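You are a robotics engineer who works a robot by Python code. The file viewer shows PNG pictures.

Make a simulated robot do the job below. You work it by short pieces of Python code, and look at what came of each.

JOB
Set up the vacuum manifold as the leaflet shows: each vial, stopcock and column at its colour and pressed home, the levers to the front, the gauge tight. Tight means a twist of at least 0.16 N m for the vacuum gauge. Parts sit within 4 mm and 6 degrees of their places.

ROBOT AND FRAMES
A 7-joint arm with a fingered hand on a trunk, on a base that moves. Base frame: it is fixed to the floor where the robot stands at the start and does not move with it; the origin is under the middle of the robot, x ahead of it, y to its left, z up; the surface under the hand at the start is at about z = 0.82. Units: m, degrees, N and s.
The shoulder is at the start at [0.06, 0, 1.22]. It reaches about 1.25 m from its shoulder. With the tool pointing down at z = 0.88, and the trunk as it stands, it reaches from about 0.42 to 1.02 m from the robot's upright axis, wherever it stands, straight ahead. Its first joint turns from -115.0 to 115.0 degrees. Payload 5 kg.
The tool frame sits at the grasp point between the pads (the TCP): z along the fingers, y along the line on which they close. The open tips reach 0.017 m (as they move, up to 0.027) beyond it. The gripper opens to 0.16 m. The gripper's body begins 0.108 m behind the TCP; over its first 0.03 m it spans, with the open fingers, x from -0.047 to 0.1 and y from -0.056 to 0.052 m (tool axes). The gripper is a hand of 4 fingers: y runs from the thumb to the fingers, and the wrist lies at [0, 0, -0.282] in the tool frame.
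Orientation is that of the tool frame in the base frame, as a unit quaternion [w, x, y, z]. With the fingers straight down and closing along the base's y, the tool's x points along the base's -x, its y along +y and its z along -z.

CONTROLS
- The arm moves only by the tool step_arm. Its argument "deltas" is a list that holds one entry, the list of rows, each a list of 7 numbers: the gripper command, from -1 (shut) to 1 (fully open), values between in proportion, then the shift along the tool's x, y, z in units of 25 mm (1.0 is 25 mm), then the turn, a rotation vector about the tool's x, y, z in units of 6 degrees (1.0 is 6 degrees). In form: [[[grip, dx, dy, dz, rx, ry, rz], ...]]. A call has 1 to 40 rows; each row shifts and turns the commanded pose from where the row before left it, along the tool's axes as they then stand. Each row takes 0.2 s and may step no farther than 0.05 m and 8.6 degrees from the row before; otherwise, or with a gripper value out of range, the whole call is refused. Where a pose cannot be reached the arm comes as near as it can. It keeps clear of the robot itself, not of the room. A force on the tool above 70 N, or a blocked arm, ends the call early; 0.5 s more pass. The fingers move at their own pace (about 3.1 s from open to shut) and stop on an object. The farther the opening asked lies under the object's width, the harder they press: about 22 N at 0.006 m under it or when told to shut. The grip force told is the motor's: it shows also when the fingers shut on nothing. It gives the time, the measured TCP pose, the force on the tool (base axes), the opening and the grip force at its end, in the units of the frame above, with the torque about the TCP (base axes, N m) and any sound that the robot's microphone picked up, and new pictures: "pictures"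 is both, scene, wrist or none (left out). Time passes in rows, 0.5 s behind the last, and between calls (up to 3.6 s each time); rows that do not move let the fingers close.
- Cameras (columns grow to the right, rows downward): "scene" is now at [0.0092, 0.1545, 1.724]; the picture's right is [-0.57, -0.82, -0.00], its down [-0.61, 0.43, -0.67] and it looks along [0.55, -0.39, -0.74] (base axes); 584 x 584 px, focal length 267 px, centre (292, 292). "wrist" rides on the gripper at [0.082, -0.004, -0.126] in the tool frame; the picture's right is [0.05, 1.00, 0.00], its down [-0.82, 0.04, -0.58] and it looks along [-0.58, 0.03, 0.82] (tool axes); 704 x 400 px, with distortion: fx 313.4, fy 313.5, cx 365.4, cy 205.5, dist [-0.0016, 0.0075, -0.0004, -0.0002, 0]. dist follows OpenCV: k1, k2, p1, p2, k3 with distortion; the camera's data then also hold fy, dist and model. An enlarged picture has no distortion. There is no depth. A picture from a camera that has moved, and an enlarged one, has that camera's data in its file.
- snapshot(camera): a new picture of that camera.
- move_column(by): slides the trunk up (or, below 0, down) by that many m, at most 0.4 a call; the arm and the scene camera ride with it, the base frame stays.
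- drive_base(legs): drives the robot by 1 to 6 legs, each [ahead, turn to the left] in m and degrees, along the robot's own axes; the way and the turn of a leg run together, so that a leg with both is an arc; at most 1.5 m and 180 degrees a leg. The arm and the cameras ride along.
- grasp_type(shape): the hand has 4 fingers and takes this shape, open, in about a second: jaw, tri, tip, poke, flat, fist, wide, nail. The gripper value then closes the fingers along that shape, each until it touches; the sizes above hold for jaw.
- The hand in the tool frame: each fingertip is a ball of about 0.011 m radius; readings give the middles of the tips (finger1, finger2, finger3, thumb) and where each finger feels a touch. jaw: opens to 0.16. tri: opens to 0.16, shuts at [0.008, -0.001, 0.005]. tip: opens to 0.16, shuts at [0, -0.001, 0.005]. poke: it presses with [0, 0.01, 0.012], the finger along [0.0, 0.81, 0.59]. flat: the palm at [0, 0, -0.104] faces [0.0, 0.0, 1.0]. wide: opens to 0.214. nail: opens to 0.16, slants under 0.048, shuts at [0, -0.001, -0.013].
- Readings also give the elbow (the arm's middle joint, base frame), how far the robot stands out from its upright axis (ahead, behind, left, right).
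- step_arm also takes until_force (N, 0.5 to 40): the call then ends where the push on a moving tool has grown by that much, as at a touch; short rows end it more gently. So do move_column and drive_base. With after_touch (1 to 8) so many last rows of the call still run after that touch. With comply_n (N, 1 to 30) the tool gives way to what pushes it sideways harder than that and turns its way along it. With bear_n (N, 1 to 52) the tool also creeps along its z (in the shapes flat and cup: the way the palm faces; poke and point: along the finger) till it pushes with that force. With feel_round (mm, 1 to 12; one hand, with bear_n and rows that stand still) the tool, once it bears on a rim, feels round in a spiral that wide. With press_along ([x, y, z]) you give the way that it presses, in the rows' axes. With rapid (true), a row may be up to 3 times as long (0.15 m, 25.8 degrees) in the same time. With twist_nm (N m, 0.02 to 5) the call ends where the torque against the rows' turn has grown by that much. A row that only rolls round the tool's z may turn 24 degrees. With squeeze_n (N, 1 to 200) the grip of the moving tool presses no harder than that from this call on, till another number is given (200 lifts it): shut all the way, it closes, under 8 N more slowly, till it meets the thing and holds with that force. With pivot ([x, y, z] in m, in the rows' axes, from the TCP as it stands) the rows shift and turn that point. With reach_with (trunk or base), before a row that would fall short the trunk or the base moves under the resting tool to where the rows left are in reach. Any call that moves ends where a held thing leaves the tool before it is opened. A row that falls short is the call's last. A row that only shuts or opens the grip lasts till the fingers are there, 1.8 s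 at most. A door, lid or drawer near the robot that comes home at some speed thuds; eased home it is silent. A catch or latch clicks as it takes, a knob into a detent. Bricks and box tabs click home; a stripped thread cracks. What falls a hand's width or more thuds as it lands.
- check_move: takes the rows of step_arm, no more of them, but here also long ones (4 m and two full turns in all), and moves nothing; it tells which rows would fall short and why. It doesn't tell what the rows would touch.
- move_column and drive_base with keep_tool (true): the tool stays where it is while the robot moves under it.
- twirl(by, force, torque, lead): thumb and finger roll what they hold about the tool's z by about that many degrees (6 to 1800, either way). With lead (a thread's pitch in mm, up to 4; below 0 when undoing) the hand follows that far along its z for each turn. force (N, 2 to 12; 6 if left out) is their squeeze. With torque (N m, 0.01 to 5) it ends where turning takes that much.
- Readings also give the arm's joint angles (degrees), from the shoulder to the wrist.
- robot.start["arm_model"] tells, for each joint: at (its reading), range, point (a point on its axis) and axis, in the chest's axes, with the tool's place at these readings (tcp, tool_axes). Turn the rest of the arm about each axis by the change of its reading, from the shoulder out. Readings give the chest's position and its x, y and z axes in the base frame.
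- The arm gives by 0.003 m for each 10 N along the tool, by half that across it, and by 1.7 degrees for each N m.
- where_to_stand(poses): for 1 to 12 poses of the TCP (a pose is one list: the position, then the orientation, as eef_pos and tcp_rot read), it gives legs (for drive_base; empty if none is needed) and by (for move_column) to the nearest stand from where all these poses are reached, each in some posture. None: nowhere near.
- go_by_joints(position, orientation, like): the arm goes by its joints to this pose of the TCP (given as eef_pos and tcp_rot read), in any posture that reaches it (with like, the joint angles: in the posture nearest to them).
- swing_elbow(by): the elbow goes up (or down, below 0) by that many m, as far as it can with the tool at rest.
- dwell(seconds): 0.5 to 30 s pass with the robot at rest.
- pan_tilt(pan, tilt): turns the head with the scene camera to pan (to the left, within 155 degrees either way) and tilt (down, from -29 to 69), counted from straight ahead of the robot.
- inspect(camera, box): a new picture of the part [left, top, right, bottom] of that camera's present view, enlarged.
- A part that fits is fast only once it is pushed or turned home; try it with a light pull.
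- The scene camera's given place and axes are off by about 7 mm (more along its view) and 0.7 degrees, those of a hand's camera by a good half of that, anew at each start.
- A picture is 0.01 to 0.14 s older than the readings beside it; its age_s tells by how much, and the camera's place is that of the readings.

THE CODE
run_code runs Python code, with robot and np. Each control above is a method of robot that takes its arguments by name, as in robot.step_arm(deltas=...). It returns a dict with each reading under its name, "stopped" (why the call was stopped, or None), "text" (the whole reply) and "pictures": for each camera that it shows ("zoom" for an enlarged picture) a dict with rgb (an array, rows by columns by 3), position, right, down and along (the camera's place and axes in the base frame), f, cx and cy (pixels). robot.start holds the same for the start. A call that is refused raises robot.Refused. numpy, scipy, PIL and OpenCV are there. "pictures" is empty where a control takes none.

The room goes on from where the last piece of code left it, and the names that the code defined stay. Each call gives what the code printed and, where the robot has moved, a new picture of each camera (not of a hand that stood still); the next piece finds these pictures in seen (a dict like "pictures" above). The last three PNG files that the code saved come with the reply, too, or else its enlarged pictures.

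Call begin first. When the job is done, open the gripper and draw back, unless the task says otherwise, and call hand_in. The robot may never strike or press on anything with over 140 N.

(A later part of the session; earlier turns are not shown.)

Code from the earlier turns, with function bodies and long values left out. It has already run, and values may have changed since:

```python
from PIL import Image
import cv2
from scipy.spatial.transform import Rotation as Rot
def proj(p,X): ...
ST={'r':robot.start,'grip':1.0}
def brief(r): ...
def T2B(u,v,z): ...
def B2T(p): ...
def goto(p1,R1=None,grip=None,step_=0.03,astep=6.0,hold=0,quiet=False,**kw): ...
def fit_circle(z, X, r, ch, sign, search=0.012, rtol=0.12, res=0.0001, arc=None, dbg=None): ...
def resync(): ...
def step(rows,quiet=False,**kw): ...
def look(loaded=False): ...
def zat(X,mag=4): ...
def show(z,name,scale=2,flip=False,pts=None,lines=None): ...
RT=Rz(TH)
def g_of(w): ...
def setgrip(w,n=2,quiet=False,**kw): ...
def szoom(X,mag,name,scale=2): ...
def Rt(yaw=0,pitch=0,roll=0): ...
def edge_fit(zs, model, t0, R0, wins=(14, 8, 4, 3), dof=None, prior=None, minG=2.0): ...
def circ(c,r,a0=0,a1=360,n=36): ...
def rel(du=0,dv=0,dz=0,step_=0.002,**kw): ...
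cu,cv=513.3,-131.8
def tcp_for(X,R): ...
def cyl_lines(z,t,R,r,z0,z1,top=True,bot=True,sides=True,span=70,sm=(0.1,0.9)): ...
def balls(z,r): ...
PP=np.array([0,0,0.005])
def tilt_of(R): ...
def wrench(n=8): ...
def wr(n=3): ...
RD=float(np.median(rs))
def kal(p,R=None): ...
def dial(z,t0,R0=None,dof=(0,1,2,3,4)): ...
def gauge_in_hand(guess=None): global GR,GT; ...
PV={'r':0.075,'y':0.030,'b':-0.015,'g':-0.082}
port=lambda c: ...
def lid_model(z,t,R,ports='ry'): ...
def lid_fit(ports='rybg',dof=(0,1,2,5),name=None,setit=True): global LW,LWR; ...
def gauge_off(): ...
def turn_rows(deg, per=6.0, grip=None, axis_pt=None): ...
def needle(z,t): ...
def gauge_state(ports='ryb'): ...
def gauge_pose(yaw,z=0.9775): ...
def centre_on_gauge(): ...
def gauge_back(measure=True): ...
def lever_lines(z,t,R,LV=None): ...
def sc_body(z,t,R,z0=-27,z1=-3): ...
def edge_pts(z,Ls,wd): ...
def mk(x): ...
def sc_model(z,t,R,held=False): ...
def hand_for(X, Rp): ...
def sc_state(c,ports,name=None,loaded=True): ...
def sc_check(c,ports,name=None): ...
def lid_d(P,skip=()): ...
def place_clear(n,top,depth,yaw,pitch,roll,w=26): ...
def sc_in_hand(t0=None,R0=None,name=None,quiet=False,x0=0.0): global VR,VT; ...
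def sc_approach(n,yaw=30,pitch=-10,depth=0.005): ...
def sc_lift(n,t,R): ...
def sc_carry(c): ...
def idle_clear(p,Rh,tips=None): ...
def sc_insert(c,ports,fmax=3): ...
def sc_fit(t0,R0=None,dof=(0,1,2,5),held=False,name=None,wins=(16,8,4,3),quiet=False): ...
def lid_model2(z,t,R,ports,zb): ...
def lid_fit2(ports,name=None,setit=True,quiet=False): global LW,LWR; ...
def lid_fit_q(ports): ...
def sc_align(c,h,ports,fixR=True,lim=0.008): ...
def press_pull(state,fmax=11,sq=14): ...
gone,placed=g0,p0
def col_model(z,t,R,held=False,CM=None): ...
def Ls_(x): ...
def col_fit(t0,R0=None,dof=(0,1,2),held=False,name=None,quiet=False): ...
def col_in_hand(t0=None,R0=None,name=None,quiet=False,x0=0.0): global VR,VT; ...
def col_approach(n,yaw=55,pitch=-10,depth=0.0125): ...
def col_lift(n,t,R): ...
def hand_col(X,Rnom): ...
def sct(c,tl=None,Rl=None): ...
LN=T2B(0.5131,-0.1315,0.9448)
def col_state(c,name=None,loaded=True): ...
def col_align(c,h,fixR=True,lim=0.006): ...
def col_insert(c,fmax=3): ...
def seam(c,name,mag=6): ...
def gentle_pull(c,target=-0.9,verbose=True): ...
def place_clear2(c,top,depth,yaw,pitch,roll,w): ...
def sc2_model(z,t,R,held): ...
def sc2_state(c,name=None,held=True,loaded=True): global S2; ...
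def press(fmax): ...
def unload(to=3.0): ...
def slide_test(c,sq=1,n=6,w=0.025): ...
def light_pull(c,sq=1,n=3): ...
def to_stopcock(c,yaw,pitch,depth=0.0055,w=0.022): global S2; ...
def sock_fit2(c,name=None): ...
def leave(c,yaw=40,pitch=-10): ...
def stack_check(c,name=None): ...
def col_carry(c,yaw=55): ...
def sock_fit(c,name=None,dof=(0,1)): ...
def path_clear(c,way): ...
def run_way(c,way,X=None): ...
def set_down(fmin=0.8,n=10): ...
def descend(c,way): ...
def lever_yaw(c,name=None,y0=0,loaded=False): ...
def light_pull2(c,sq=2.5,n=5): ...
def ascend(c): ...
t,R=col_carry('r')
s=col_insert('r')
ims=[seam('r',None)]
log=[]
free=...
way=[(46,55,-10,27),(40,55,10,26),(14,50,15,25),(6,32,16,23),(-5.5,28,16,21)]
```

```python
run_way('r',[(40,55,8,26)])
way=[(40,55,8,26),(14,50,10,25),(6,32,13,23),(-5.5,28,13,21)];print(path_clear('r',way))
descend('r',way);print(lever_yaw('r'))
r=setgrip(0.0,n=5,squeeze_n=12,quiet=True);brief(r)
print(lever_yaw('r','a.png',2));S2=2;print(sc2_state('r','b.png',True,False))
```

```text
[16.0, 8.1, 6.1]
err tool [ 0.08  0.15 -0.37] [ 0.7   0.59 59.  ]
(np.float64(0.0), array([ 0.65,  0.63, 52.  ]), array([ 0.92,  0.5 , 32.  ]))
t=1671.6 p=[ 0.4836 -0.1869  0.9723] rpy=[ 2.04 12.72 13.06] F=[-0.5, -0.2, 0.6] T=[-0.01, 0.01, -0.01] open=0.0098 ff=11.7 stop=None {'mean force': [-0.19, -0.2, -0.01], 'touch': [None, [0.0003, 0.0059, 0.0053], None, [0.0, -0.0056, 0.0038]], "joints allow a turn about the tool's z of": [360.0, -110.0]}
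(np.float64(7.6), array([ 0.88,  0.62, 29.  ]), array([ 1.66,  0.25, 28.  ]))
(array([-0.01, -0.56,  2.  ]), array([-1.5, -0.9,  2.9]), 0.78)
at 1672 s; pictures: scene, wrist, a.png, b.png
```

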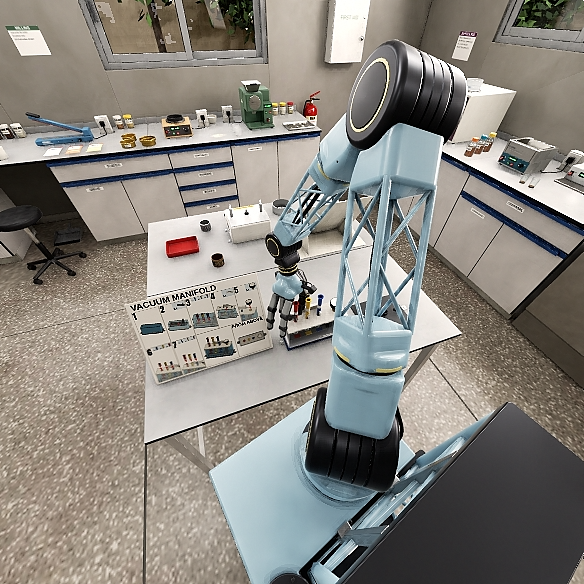

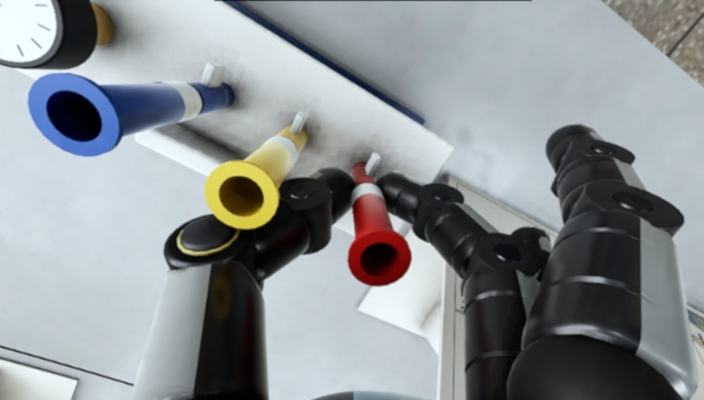

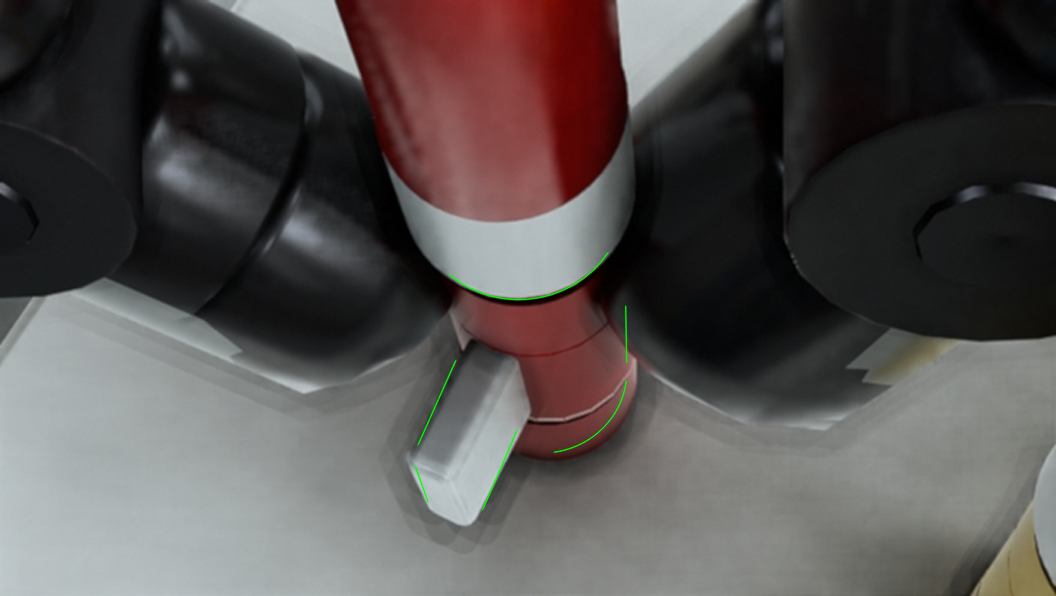

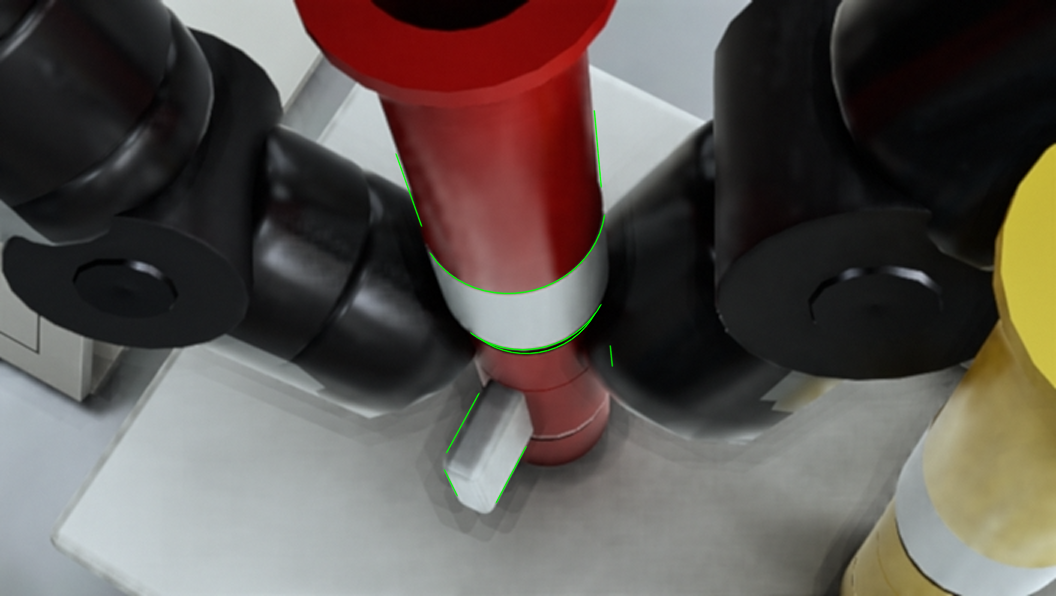

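```python
r=step(turn_rows(2.5,per=0.9,axis_pt=PP)+[[ST['grip'],0,0,0,0,0,0]]*3,quiet=True);S2=0.5;print(B2T(r['mean force']).round(2),sc2_state('r',None,True,False))
press(11);print(sc2_state('r'),wrench(2)[0].round(2))
unload(3.6)
r=setgrip(0.020,n=4,quiet=True);resync();brief(r)
print(sc2_state('r','b.png',True,False))
r=rel(dz=-1.5,step_=0.001,hold=2,quiet=True);r=rel(dz=1.0,step_=0.001,hold=2,quiet=True)
light_pull2('r',n=7)
```

```text
[0.01 0.18 0.12] (array([ 0.01, -0.38,  2.  ]), array([-1.4, -0.5,  0.7]), 0.82)
press [[0.2, -0.3, 0.4], [-0.0, 0.0, 0.8], [-0.3, -0.2, 3.3], [-0.7, -0.5, 2.8], [-0.5, 0.0, 5.2], [0.6, -0.8, 5.8], [-0.5, -0.3, 6.2], [0.6, -0.6, 8.8], [-1.3, 0.3, 11.2]] None
(array([ 0.16, -0.23,  0.  ]), array([-0.2,  0.4,  1.3]), 0.88) [-0.65 -0.12 11.02]
unloaded to [-0.49 -0.1   3.56]
t=1691.2 p=[ 0.4824 -0.1871  0.9698] rpy=[ 2.15 12.95 10.76] F=[0.6, 0.5, 0.9] T=[0.03, 0.02, -0.05] open=0.0209 ff=0.2 stop=None {'mean force': [0.14, 0.08, -0.31], "joints allow a turn about the tool's z of": [350.0, -110.0]}
(array([ 0.43, -0.18,  0.  ]), array([-0.2,  0.4,  1. ]), 0.83)
open 0.0102 ff 2.4 [-0.94  1.28  0.51] [None, [-0.0002, 0.0058, 0.0075], None, [0.0011, -0.0067, 0.0063]]
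[[-0.0, 0.9, 0.5], [-0.5, 0.7, -0.6], [0.2, 0.2, -1.2]] [ 0.1   0.45 -1.27]
at 1707 s; pictures: scene, wrist, b.png, a.png
```

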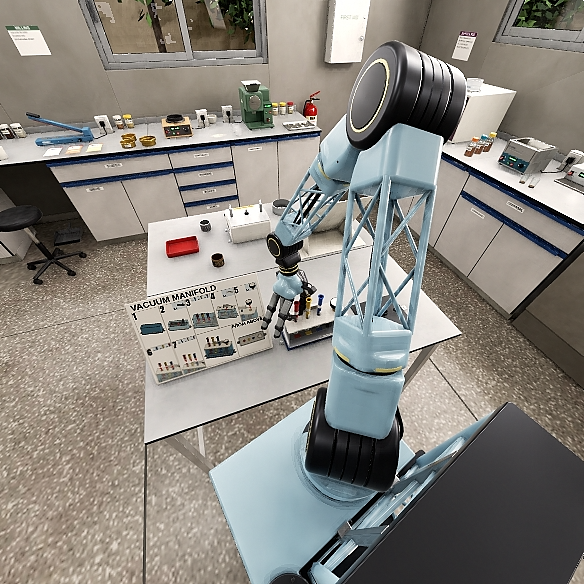

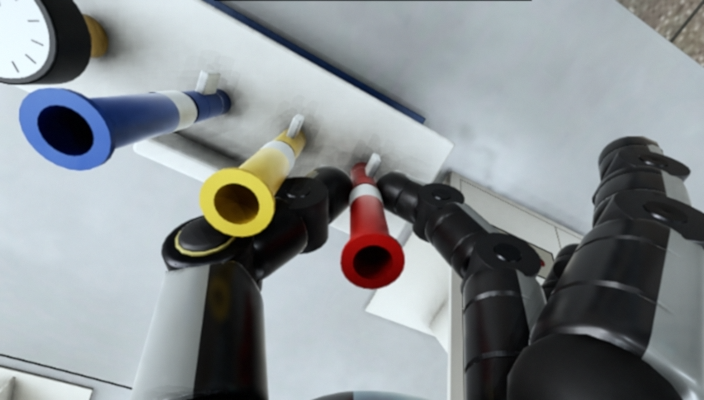

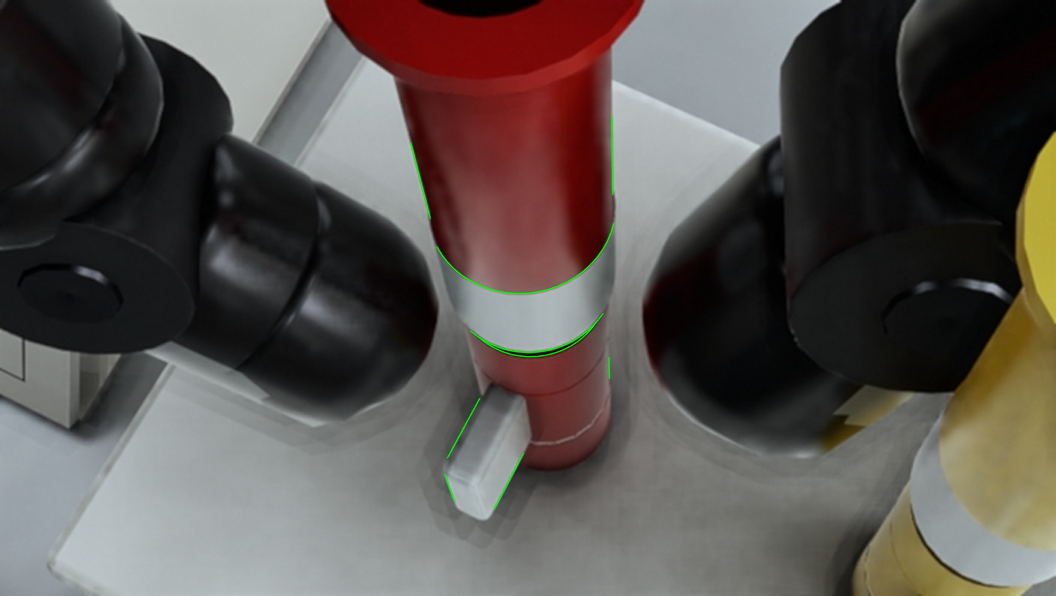

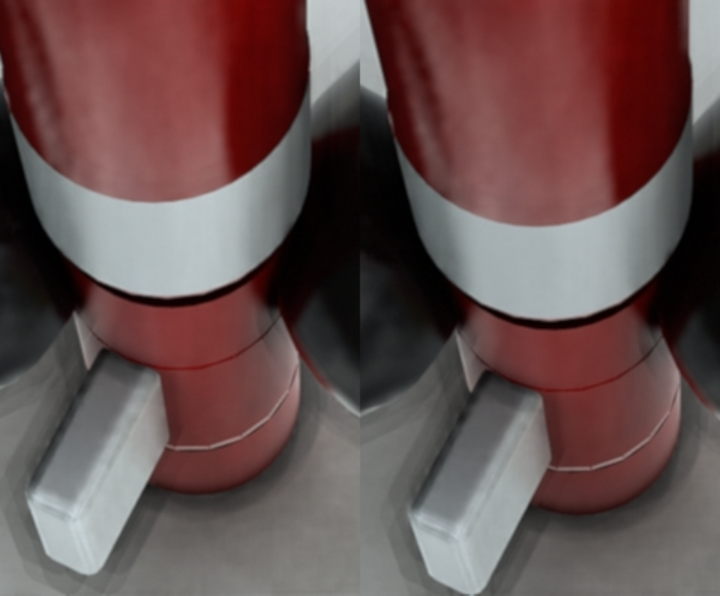

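```python
def ascend2(c,way):
    r=setgrip(0.021,n=3,quiet=True,squeeze_n=10);resync()
    look();ts,q=sock_fit2(c);p,Rr=ST['tp'];X=ts+(ST['cp']-p)*[1,1,0]
    run_way(c,way,X)
ascend2('r',[(0,31,13,22),(8,36,12,24),(16,52,8,26),(36,55,0,33),(88,55,0,33)])
for c in 'yb':
    for yaw in (35,40,45):
        print(c,yaw,[(pi,place_clear2(c,29,6,yaw,pi,2,21)) for pi in (-10,-5,0,5)])
```

```text
y 35 [(-10, (-3.0, [0.0, -51.0, -69.0])), (-5, (-1.2, [-30.0, 58.0, -63.0])), (0, (-2.1, [-30.0, 57.0, -66.0])), (5, (-1.4, [-30.0, 56.0, -68.0]))]
y 40 [(-10, (0.6, [0.0, -50.0, -72.0])), (-5, (1.3, [-30.0, 57.0, -66.0])), (0, (-0.4, [-30.0, 57.0, -66.0])), (5, (-0.8, [-30.0, 56.0, -68.0]))]
y 45 [(-10, (4.2, [0.0, -50.0, -72.0])), (-5, (4.2, [0.0, -22.0, 4.0])), (0, (1.9, [-30.0, 56.0, -68.0])), (5, (0.8, [-30.0, 54.0, -71.0]))]
b 35 [(-10, (1.1, [-30.0, 58.0, -63.0])), (-5, (-1.2, [-30.0, 58.0, -63.0])), (0, (-2.1, [-30.0, 57.0, -66.0])), (5, (-6.6, [-30.0, 78.0, -63.0]))]
b 40 [(-10, (4.2, [-30.0, 58.0, -63.0])), (-5, (1.3, [-30.0, 57.0, -66.0])), (0, (-0.4, [-30.0, 57.0, -66.0])), (5, (-0.8, [-30.0, 56.0, -68.0]))]
b 45 [(-10, (4.2, [0.0, -22.0, 4.0])), (-5, (4.2, [0.0, -22.0, 4.0])), (0, (1.9, [-30.0, 56.0, -68.0])), (5, (0.8, [-30.0, 54.0, -71.0]))]
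at 1720 s; pictures: scene, wrist, 2669_zoom.png
```

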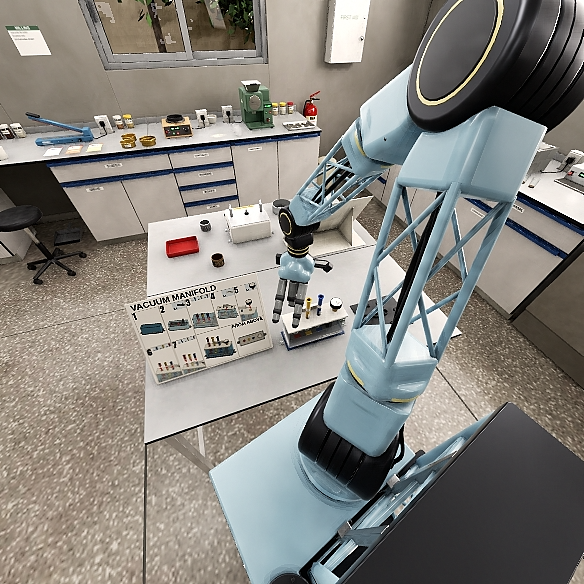

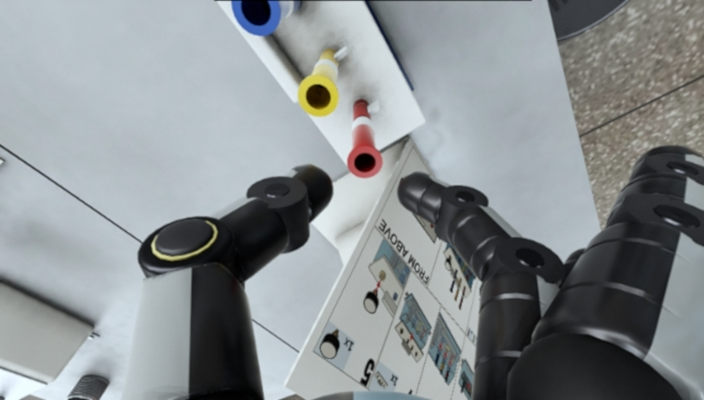

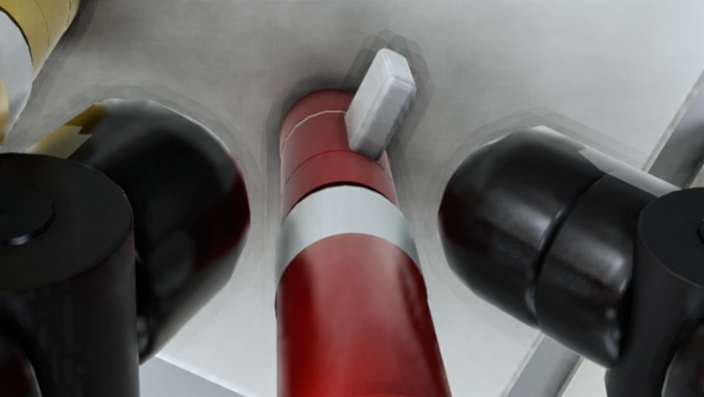

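```python
rel(dz=45,step_=0.015,quiet=True)
Rv=Rt(0,-25,0)
goto(T2B(0.46,-0.105,1.12),Rv,grip=g_of(0.06),quiet=True,astep=5)
r=goto(T2B(0.455,-0.105,1.085),Rv,hold=4,step_=0.012,until_force=3)
look()
def front_check(names='ryb'):
    ims=[]
    tl,Rl=LN,RT
    for c in names:
        t0=LN+RT@[0,PV[c],0.029];z=zat(t0+[0,0,-0.015],6)
        d=RT.T@(z['position']-t0);az=np.degrees(np.arctan2(d[1],d[0]))
        Ms=cyl_lines(z,t0,RT,7,-38,-3,top=False,bot=False,sm=(0,1))+[circ((0,0,-40),7,az+30,az+80,12),circ((0,0,-40),7,az-80,az-30,12),circ((0,0,0),7,az-60,az+60,16)]
        t,R,q=edge_fit(z,Ms,t0,RT,wins=(14,8,4,3),dof=[0,1])
        best=None
        for y0 in (-3,0,3,6):
            R0=RT@Rot.from_euler('z',y0,degrees=True).as_matrix()
            t2,R2,q2=edge_fit(z,lever_lines(z,t,R0),t,R0,wins=(6,4,3),dof=[5],minG=1.0)
            if best is None or q2[1]*q2[2]>best[0]: best=(q2[1]*q2[2],R2,q2)
        _,R2,q2=best
        im=cv2.polylines(z['rgb'].copy(),[(proj(z,t+L@RT.T)*16).astype(np.int32) for L in Ms]+[(proj(z,t+L@R2.T)*16).astype(np.int32) for L in lever_lines(z,t,R2)],False,(0,255,0),1,cv2.LINE_AA,4)
        ims.append(im[::-1,::-1][:,232:472])
        tc,Rc,qc=col_fit(t+[0,0,0.06],dof=(0,1,2,3,4),quiet=True)
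        print(c,'stopcock',(B2T(t-t0)*1000).round(1),np.round(q,2),'lever',Rot.from_matrix(RT.T@R2).as_euler('xyz',degrees=True)[2].round(1),np.round(q2,2),'| column',(B2T(tc-t)*1000).round(1),'tilt',tilt_of(Rc),np.round(qc,2))
    Image.fromarray(cv2.resize(np.hstack(ims),None,fx=2,fy=2,interpolation=cv2.INTER_CUBIC)).save('a.png')
front_check()
z=zat(LN+RT@[0,0,-0.01],1.7);show(z,'b.png',1.8,True)
```

```text
!! off by [ 6.2659  1.6506 -0.4   ]
!! off by [12.0978  0.1649 32.2   ]
t=1724.6 p=[ 0.4248 -0.2183  1.1172] rpy=[ -0.62 -22.51 -10.4 ] F=[1.0, -0.1, 0.2] T=[-0.01, 0.03, -0.01] open=0.0601 ff=0.1 stop=None {'out of reach, approached as far as the arm can': 'row 1 (row 1: joint 4 at its end (1 is at the shoulder); short by 0.008 m and 0.0 degrees)', "joints allow a turn about the tool's z of": [340.0, -20.0]}
r stopcock [-0.3 -0.9  0. ] [ 0.95  0.56 18.  ] lever 1.0 [ 0.52  0.81 32.  ] | column [ 1.8 -1.8 48.1] tilt [-0.35  0.03] [  0.25   0.81 157.  ]
y stopcock [-0.6 -0.9  0. ] [ 0.62  0.7  33.  ] lever 8.7 [ 0.28  0.76 34.  ] | column [ 0.4 -2.5 48.4] tilt [-0.32 -0.25] [  0.23   0.75 155.  ]
!! poor fit (0.45549387160191446, 0.6626506024096386, 83)
b stopcock [ 2.1 -1.2  0. ] [ 1.49  0.38 32.  ] lever -3.7 [ 1.   0.5 20. ] | column [ 5.7 -4.9 50.5] tilt [-1.11 -0.78] [ 0.46  0.66 83.  ]
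at 1725 s; pictures: scene, wrist, a.png, b.png
```

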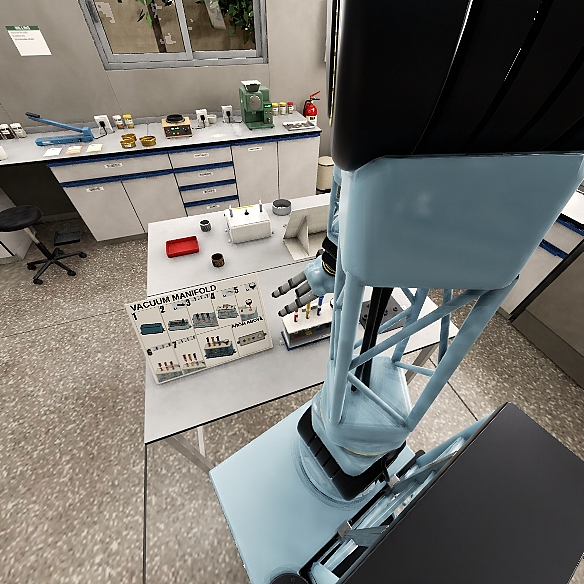

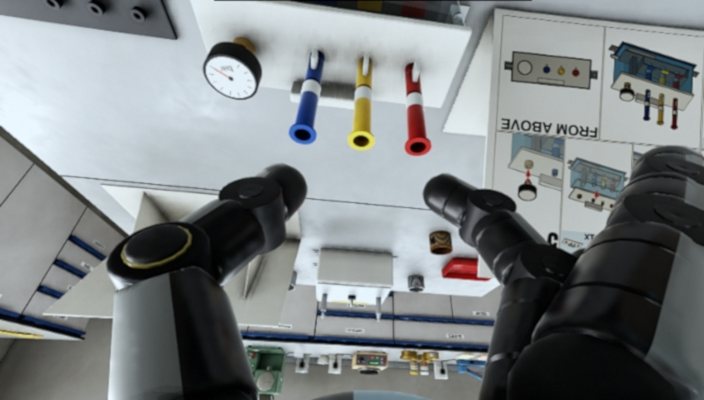

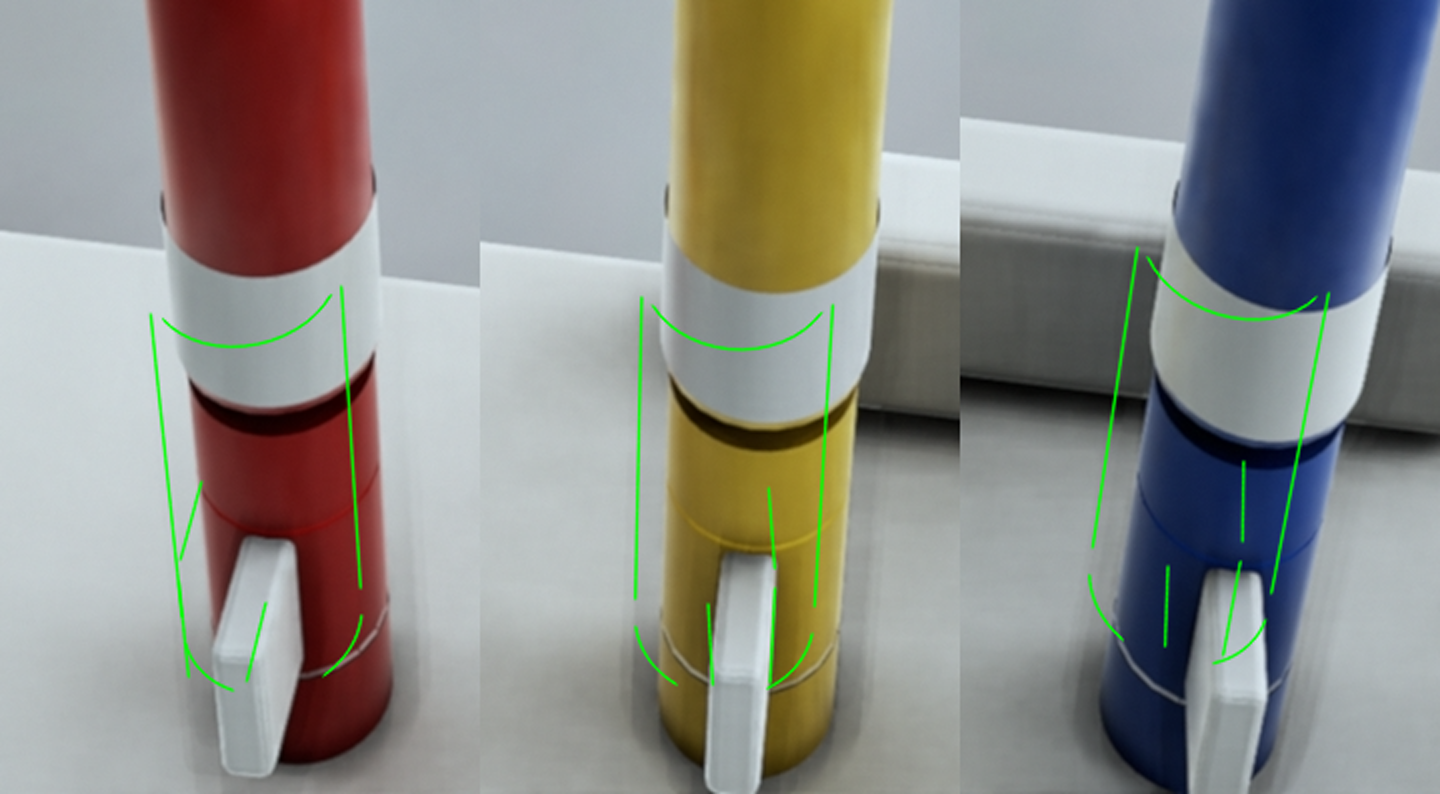

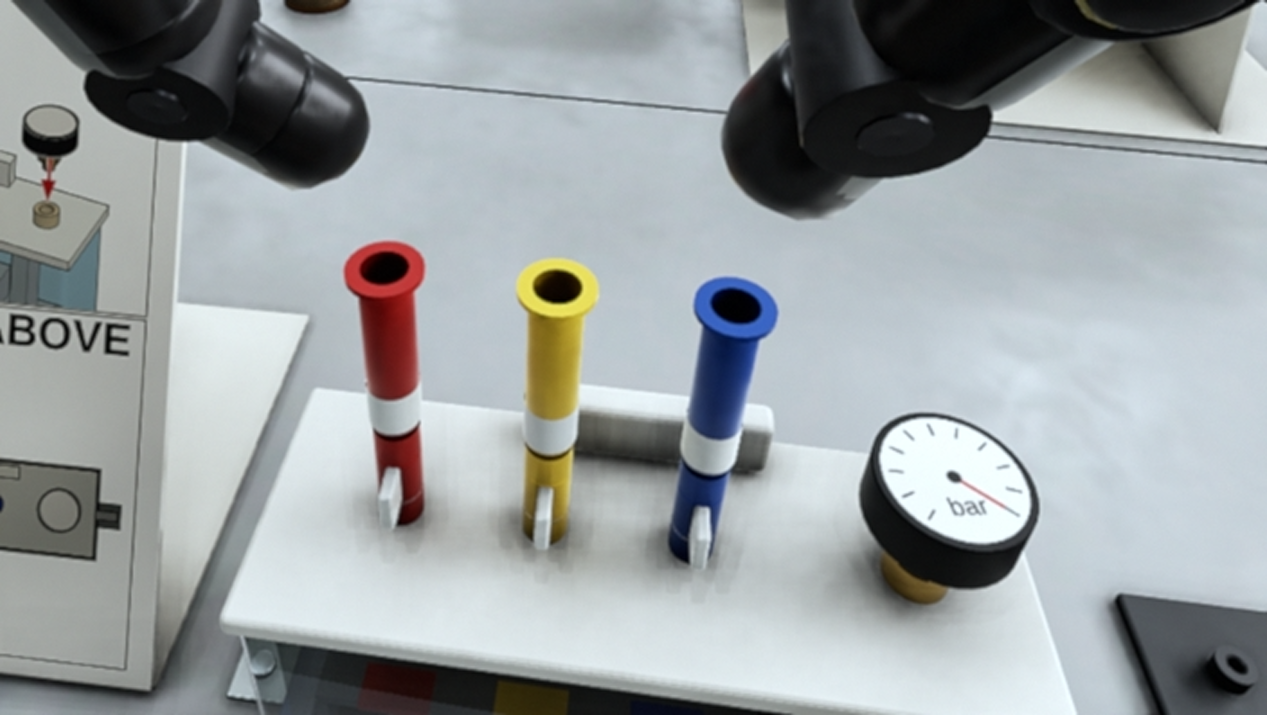

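```python
resync()
r=goto(T2B(0.485,-0.105,1.11),Rt(0,-14,0),hold=2,step_=0.012,astep=4)
resync()
r=goto(T2B(0.487,-0.102,1.085),Rt(0,-14,0),hold=4,step_=0.008,until_force=3)
look();front_check()
```

```text
t=1725.8 p=[ 0.4415 -0.2274  1.1097] rpy=[  0.23 -14.11 -14.97] F=[0.2, -0.4, -0.1] T=[0.04, 0.03, -0.01] open=0.0601 ff=0.0 stop=None {'mean force': [-0.09, -0.51, 0.23], "joints allow a turn about the tool's z of": [290.0, -90.0]}
t=1727.7 p=[ 0.4439 -0.2226  1.0855] rpy=[  0.13 -14.23 -14.95] F=[-0.3, -0.4, 0.3] T=[0.01, 0.01, -0.01] open=0.0601 ff=0.0 stop=None {'mean force': [0.25, 0.16, 0.11], "joints allow a turn about the tool's z of": [290.0, -130.0]}
r stopcock [ 1.6 -0.6  0. ] [ 0.81  0.56 52.  ] lever 3.2 [ 0.42  0.9  31.  ] | column [-0.  -0.1 58.8] tilt [0.58 0.19] [  0.27   0.74 147.  ]
y stopcock [ 1.6 -1.4  0. ] [ 0.69  0.55 58.  ] lever 1.2 [ 0.49  1.   42.  ] | column [-0.4  0.1 59.4] tilt [ 0.5  -0.06] [  0.25   0.87 151.  ]
b stopcock [ 0.3 -1.3  0. ] [ 0.63  0.71 55.  ] lever 1.9 [ 0.01  1.   42.  ] | column [ 1.  -0.4 59.3] tilt [ 0.36 -0.09] [  0.25   0.86 140.  ]
at 1728 s; pictures: scene, wrist, a.png
```

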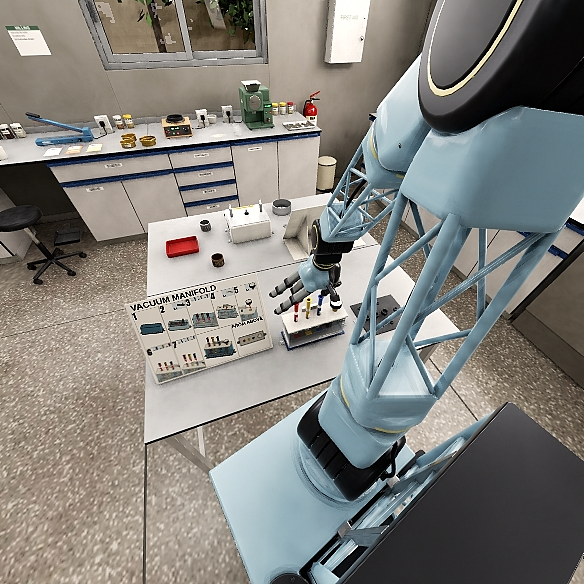

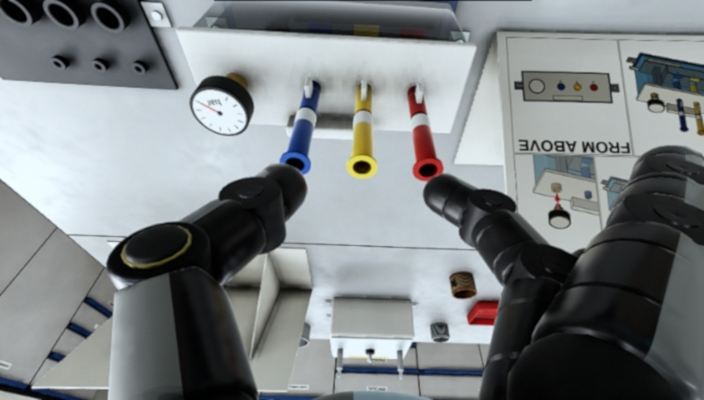

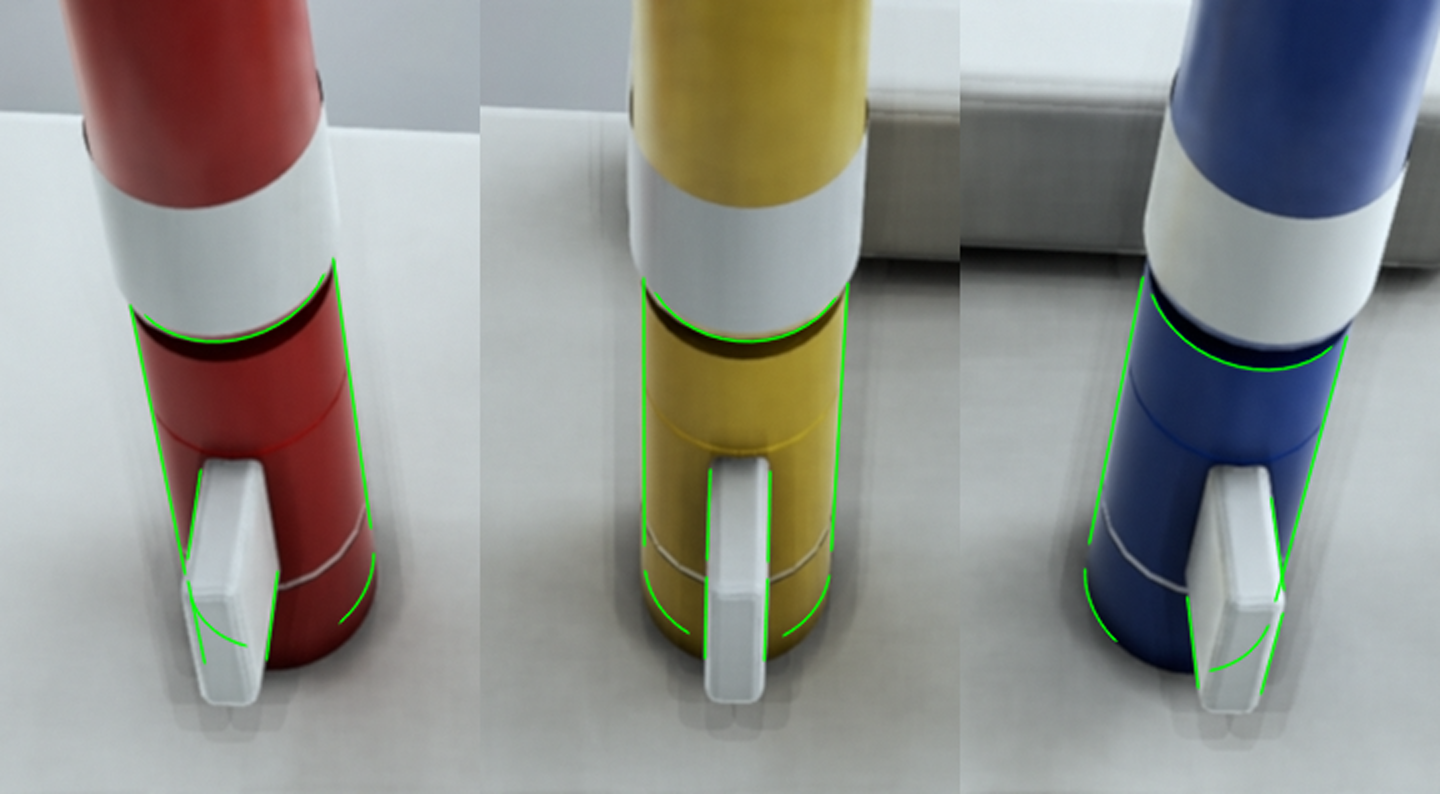

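```python
z=robot.inspect(camera='wrist',box=[490,25,704,160])['pictures']['zoom'];Image.fromarray(cv2.resize(np.ascontiguousarray(z['rgb'][::-1,::-1]),None,fx=1.6,fy=1.6,interpolation=cv2.INTER_CUBIC)).save('b.png')
X=LN+RT@[0,PV['r'],0.029];Rp=Rt(55,8,2)
goto(tcp_for(X+[0,0,0.115],Rp),Rp,grip=g_of(0.033),quiet=True,hold=2,astep=5)
r=goto(tcp_for(X+[0,0,0.080],Rp),Rp,quiet=True,hold=3,step_=0.008)
look();t,R,q=col_fit(X+[0,0,0.06],dof=(0,1));p,Rr=ST['tp'];X=X+((t-X)+(ST['cp']-p))*[1,1,0];print(B2T(X-LN)*1000)
way=[(80,55,8,33),(40,55,8,33),(14,50,10,25),(6,34,14,23),(-7,30,14,21)];print(path_clear('r',way))
run_way('r',way[1:2],X)
descend('r',way[1:])
r=rel(dz=1.0,step_=0.001,hold=2,quiet=True)
light_pull2('r',n=7)
```

```text
col [ 513.1  -58.2 1033.8] [0. 0. 0.] [  0.26   0.89 147.  ]
[-0.1449 73.2926 29.    ]
[15.1, 16.0, 9.3, 7.5]
err tool [-1.28 -0.05  1.39] [ 0.6   0.75 59.  ]
err tool [-0.45 -0.58  1.33] [ 0.39  0.74 58.  ]
open 0.0111 ff 2.3 [-0.09 -0.25 -0.1 ] [None, [0.0007, 0.0061, 0.0066], None, [-0.0017, -0.0071, 0.004]]
[[0.0, -0.2, 0.0], [-0.0, -0.1, -0.1], [0.1, 0.1, -0.3], [-0.0, -0.1, -1.5]] [ 0.09 -0.04 -1.6 ]
at 1761 s; pictures: scene, wrist, b.png, a.png
```

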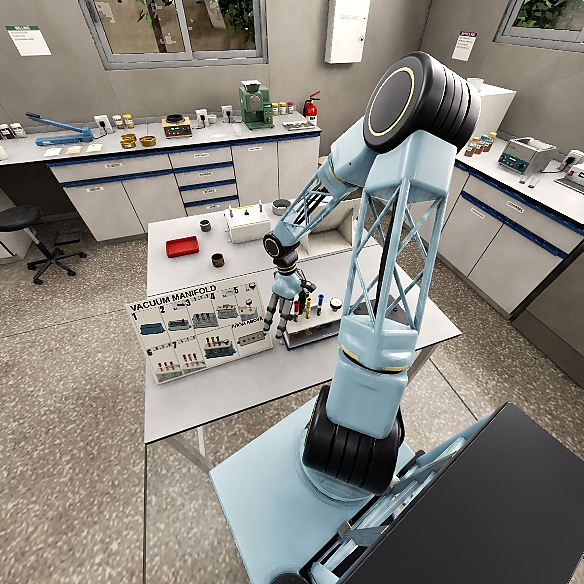

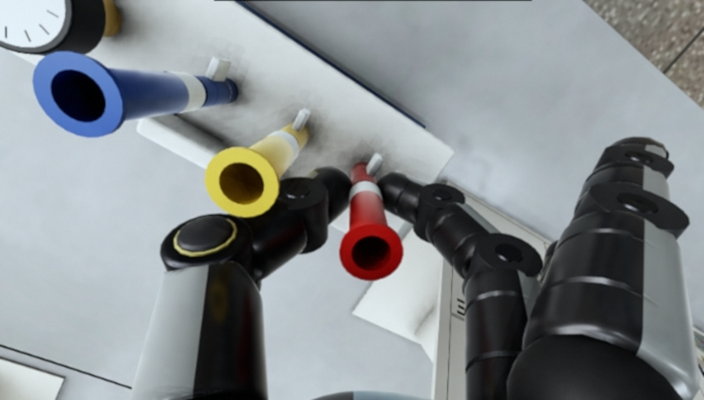

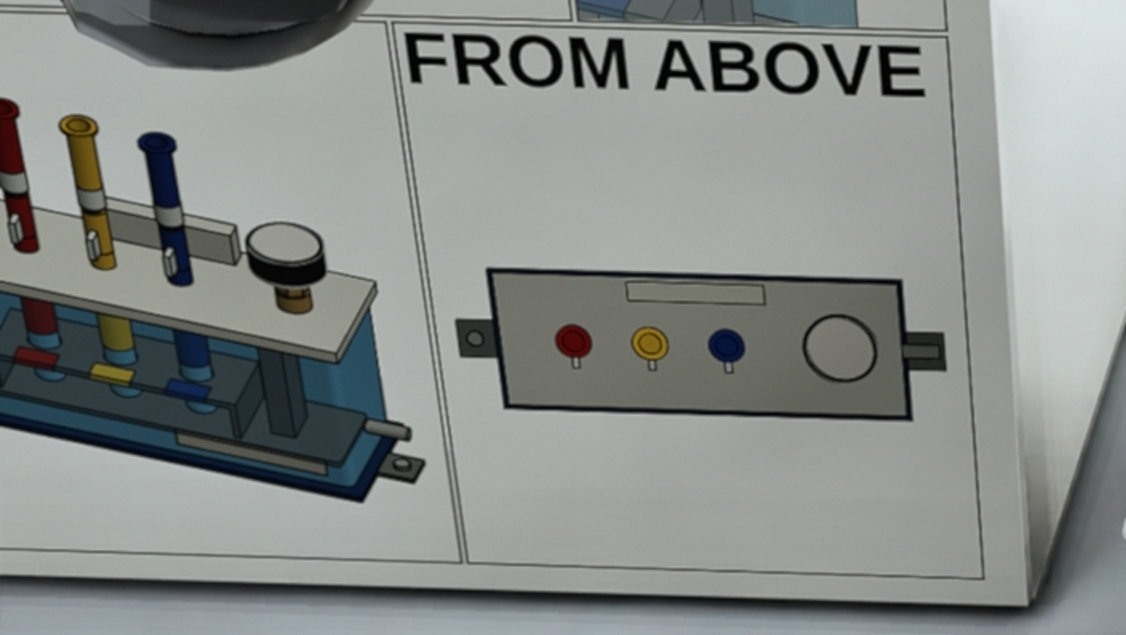

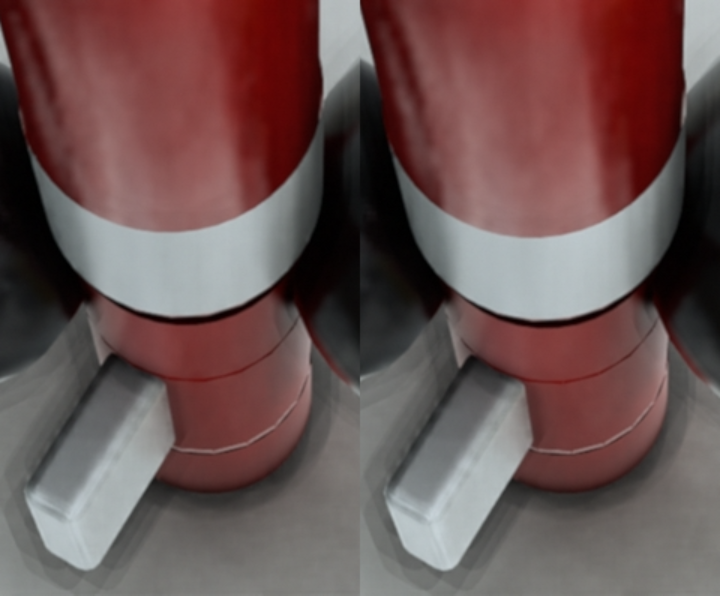

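```python
ascend2('r',[(0,32,13,22),(8,37,12,24),(16,52,8,26),(36,55,2,33),(90,55,0,33)])
rel(dz=40,step_=0.015,quiet=True)
r=goto(T2B(0.49,-0.15,1.11),Rt(0,-12,0),grip=g_of(0.08),hold=2,step_=0.015,astep=5,quiet=True)
r=goto(T2B(0.49,-0.15,1.09),Rt(0,-12,0),hold=4,step_=0.008)
look();g=LN+RT@[0,PV['g'],0.034];z=zat(g,4);t,R,q=dial(z,fit_circle(z,g,RD,'min',-1,search=0.004,rtol=0.06)['X']);print('dial',(B2T(t-g)*1000).round(1),tilt_of(R),'needle',round(needle(z,t),1))
front_check()
```

```text
t=1779.2 p=[ 0.4349 -0.27    1.0877] rpy=[  0.07 -12.03 -14.91] F=[0.0, -0.5, 0.2] T=[0.02, 0.0, 0.01] open=0.0798 ff=0.1 stop=None {'mean force': [-0.16, -0.18, -0.05], "joints allow a turn about the tool's z of": [300.0, -110.0]}
dial [ 1.3 -2.  -0.7] [-0.2   0.03] needle 124.0
r stopcock [ 1. -1.  0.] [ 0.66  0.64 44.  ] lever 0.7 [ 0.25  0.64 25.  ] | column [ 0.5  0.3 58.1] tilt [0.24 0.37] [  0.22   0.86 151.  ]
y stopcock [ 1.4 -1.4  0. ] [ 0.44  0.7  57.  ] lever 3.3 [ 0.38  0.97 29.  ] | column [ 0.2  0.2 58.1] tilt [0.35 0.23] [  0.23   0.76 159.  ]
b stopcock [ 1.6 -1.8  0. ] [ 1.06  0.49 55.  ] lever 1.2 [ 0.23  1.   42.  ] | column [ 0.1  0.  58.4] tilt [ 0.2  -0.01] [  0.24   0.92 159.  ]
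at 1779 s; pictures: scene, wrist, a.png
```

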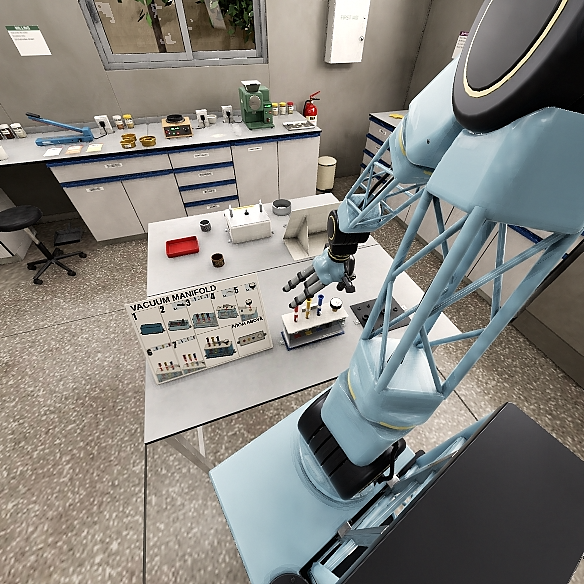

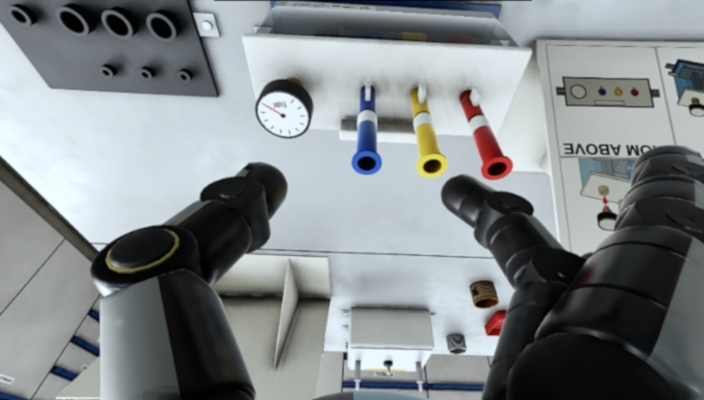

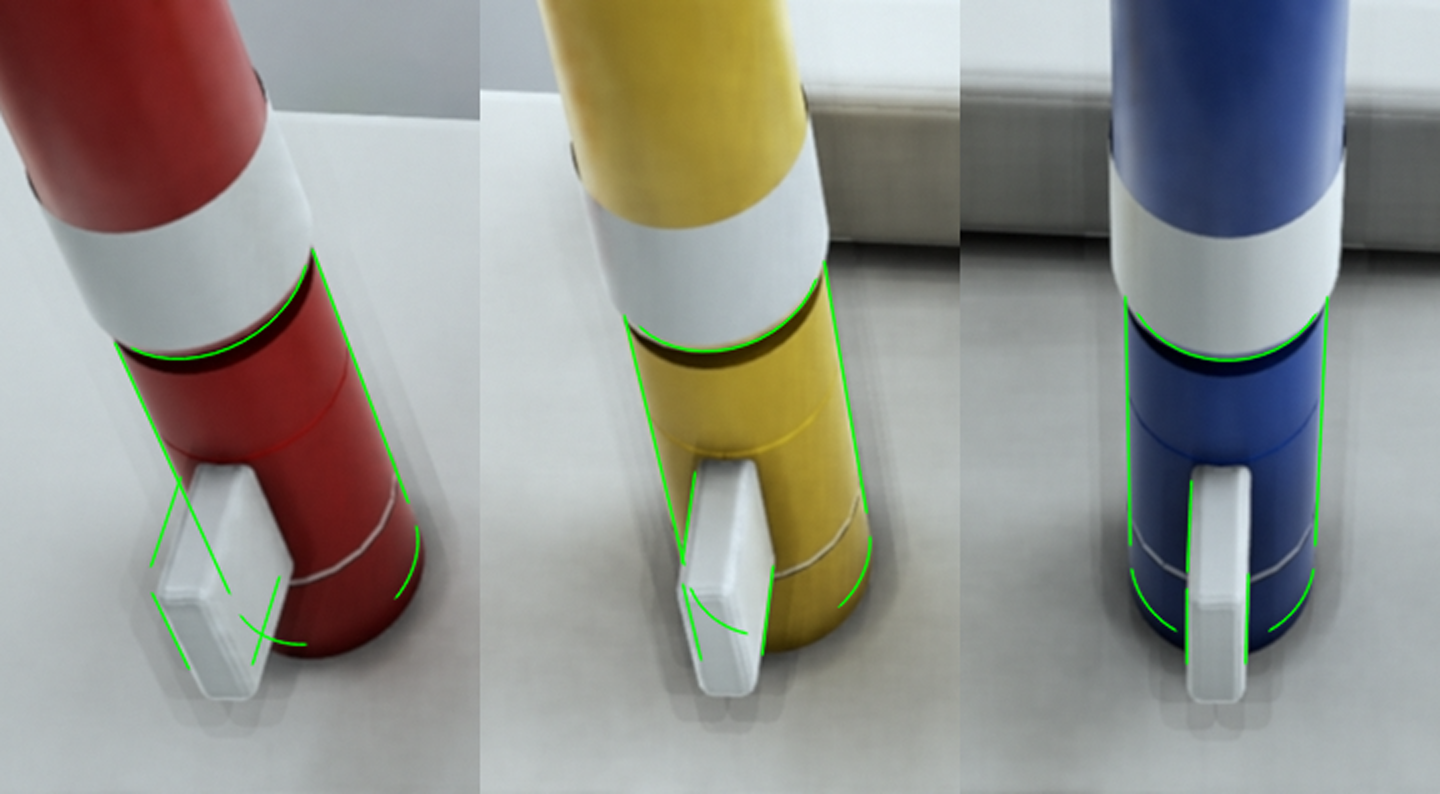

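```python
print('chamber centre',cu,cv,'lid',B2T(LN)*1000)
rel(dz=50,step_=0.02,quiet=True)
r=goto(T2B(0.50,-0.47,1.16),Rt(0,0,0),grip=1.0,hold=6,step_=0.025,astep=5);print(r['joint angles'],r['elbow'])
z=szoom(T2B(cu/1000,cv/1000,0.925),5,'a.png',2)
```

```text
chamber centre 513.3 -131.8 lid [ 513.1 -131.5  944.8]
t=1784.1 p=[ 0.3609 -0.583   1.1607] rpy=[ -0.2   -0.26 -14.7 ] F=[0.5, 0.4, 0.3] T=[-0.01, 0.01, -0.02] open=0.1596 ff=0.1 stop=None {'mean force': [0.31, -0.28, -0.16], "joints allow a turn about the tool's z of": [360.0, -60.0]}
[91.9, 29.1, 39.4, 98.8, -21.0, 59.3, -120.6] [0.0771, -0.2734, 1.6391]
at 1784 s; pictures: scene, wrist, a.png
```

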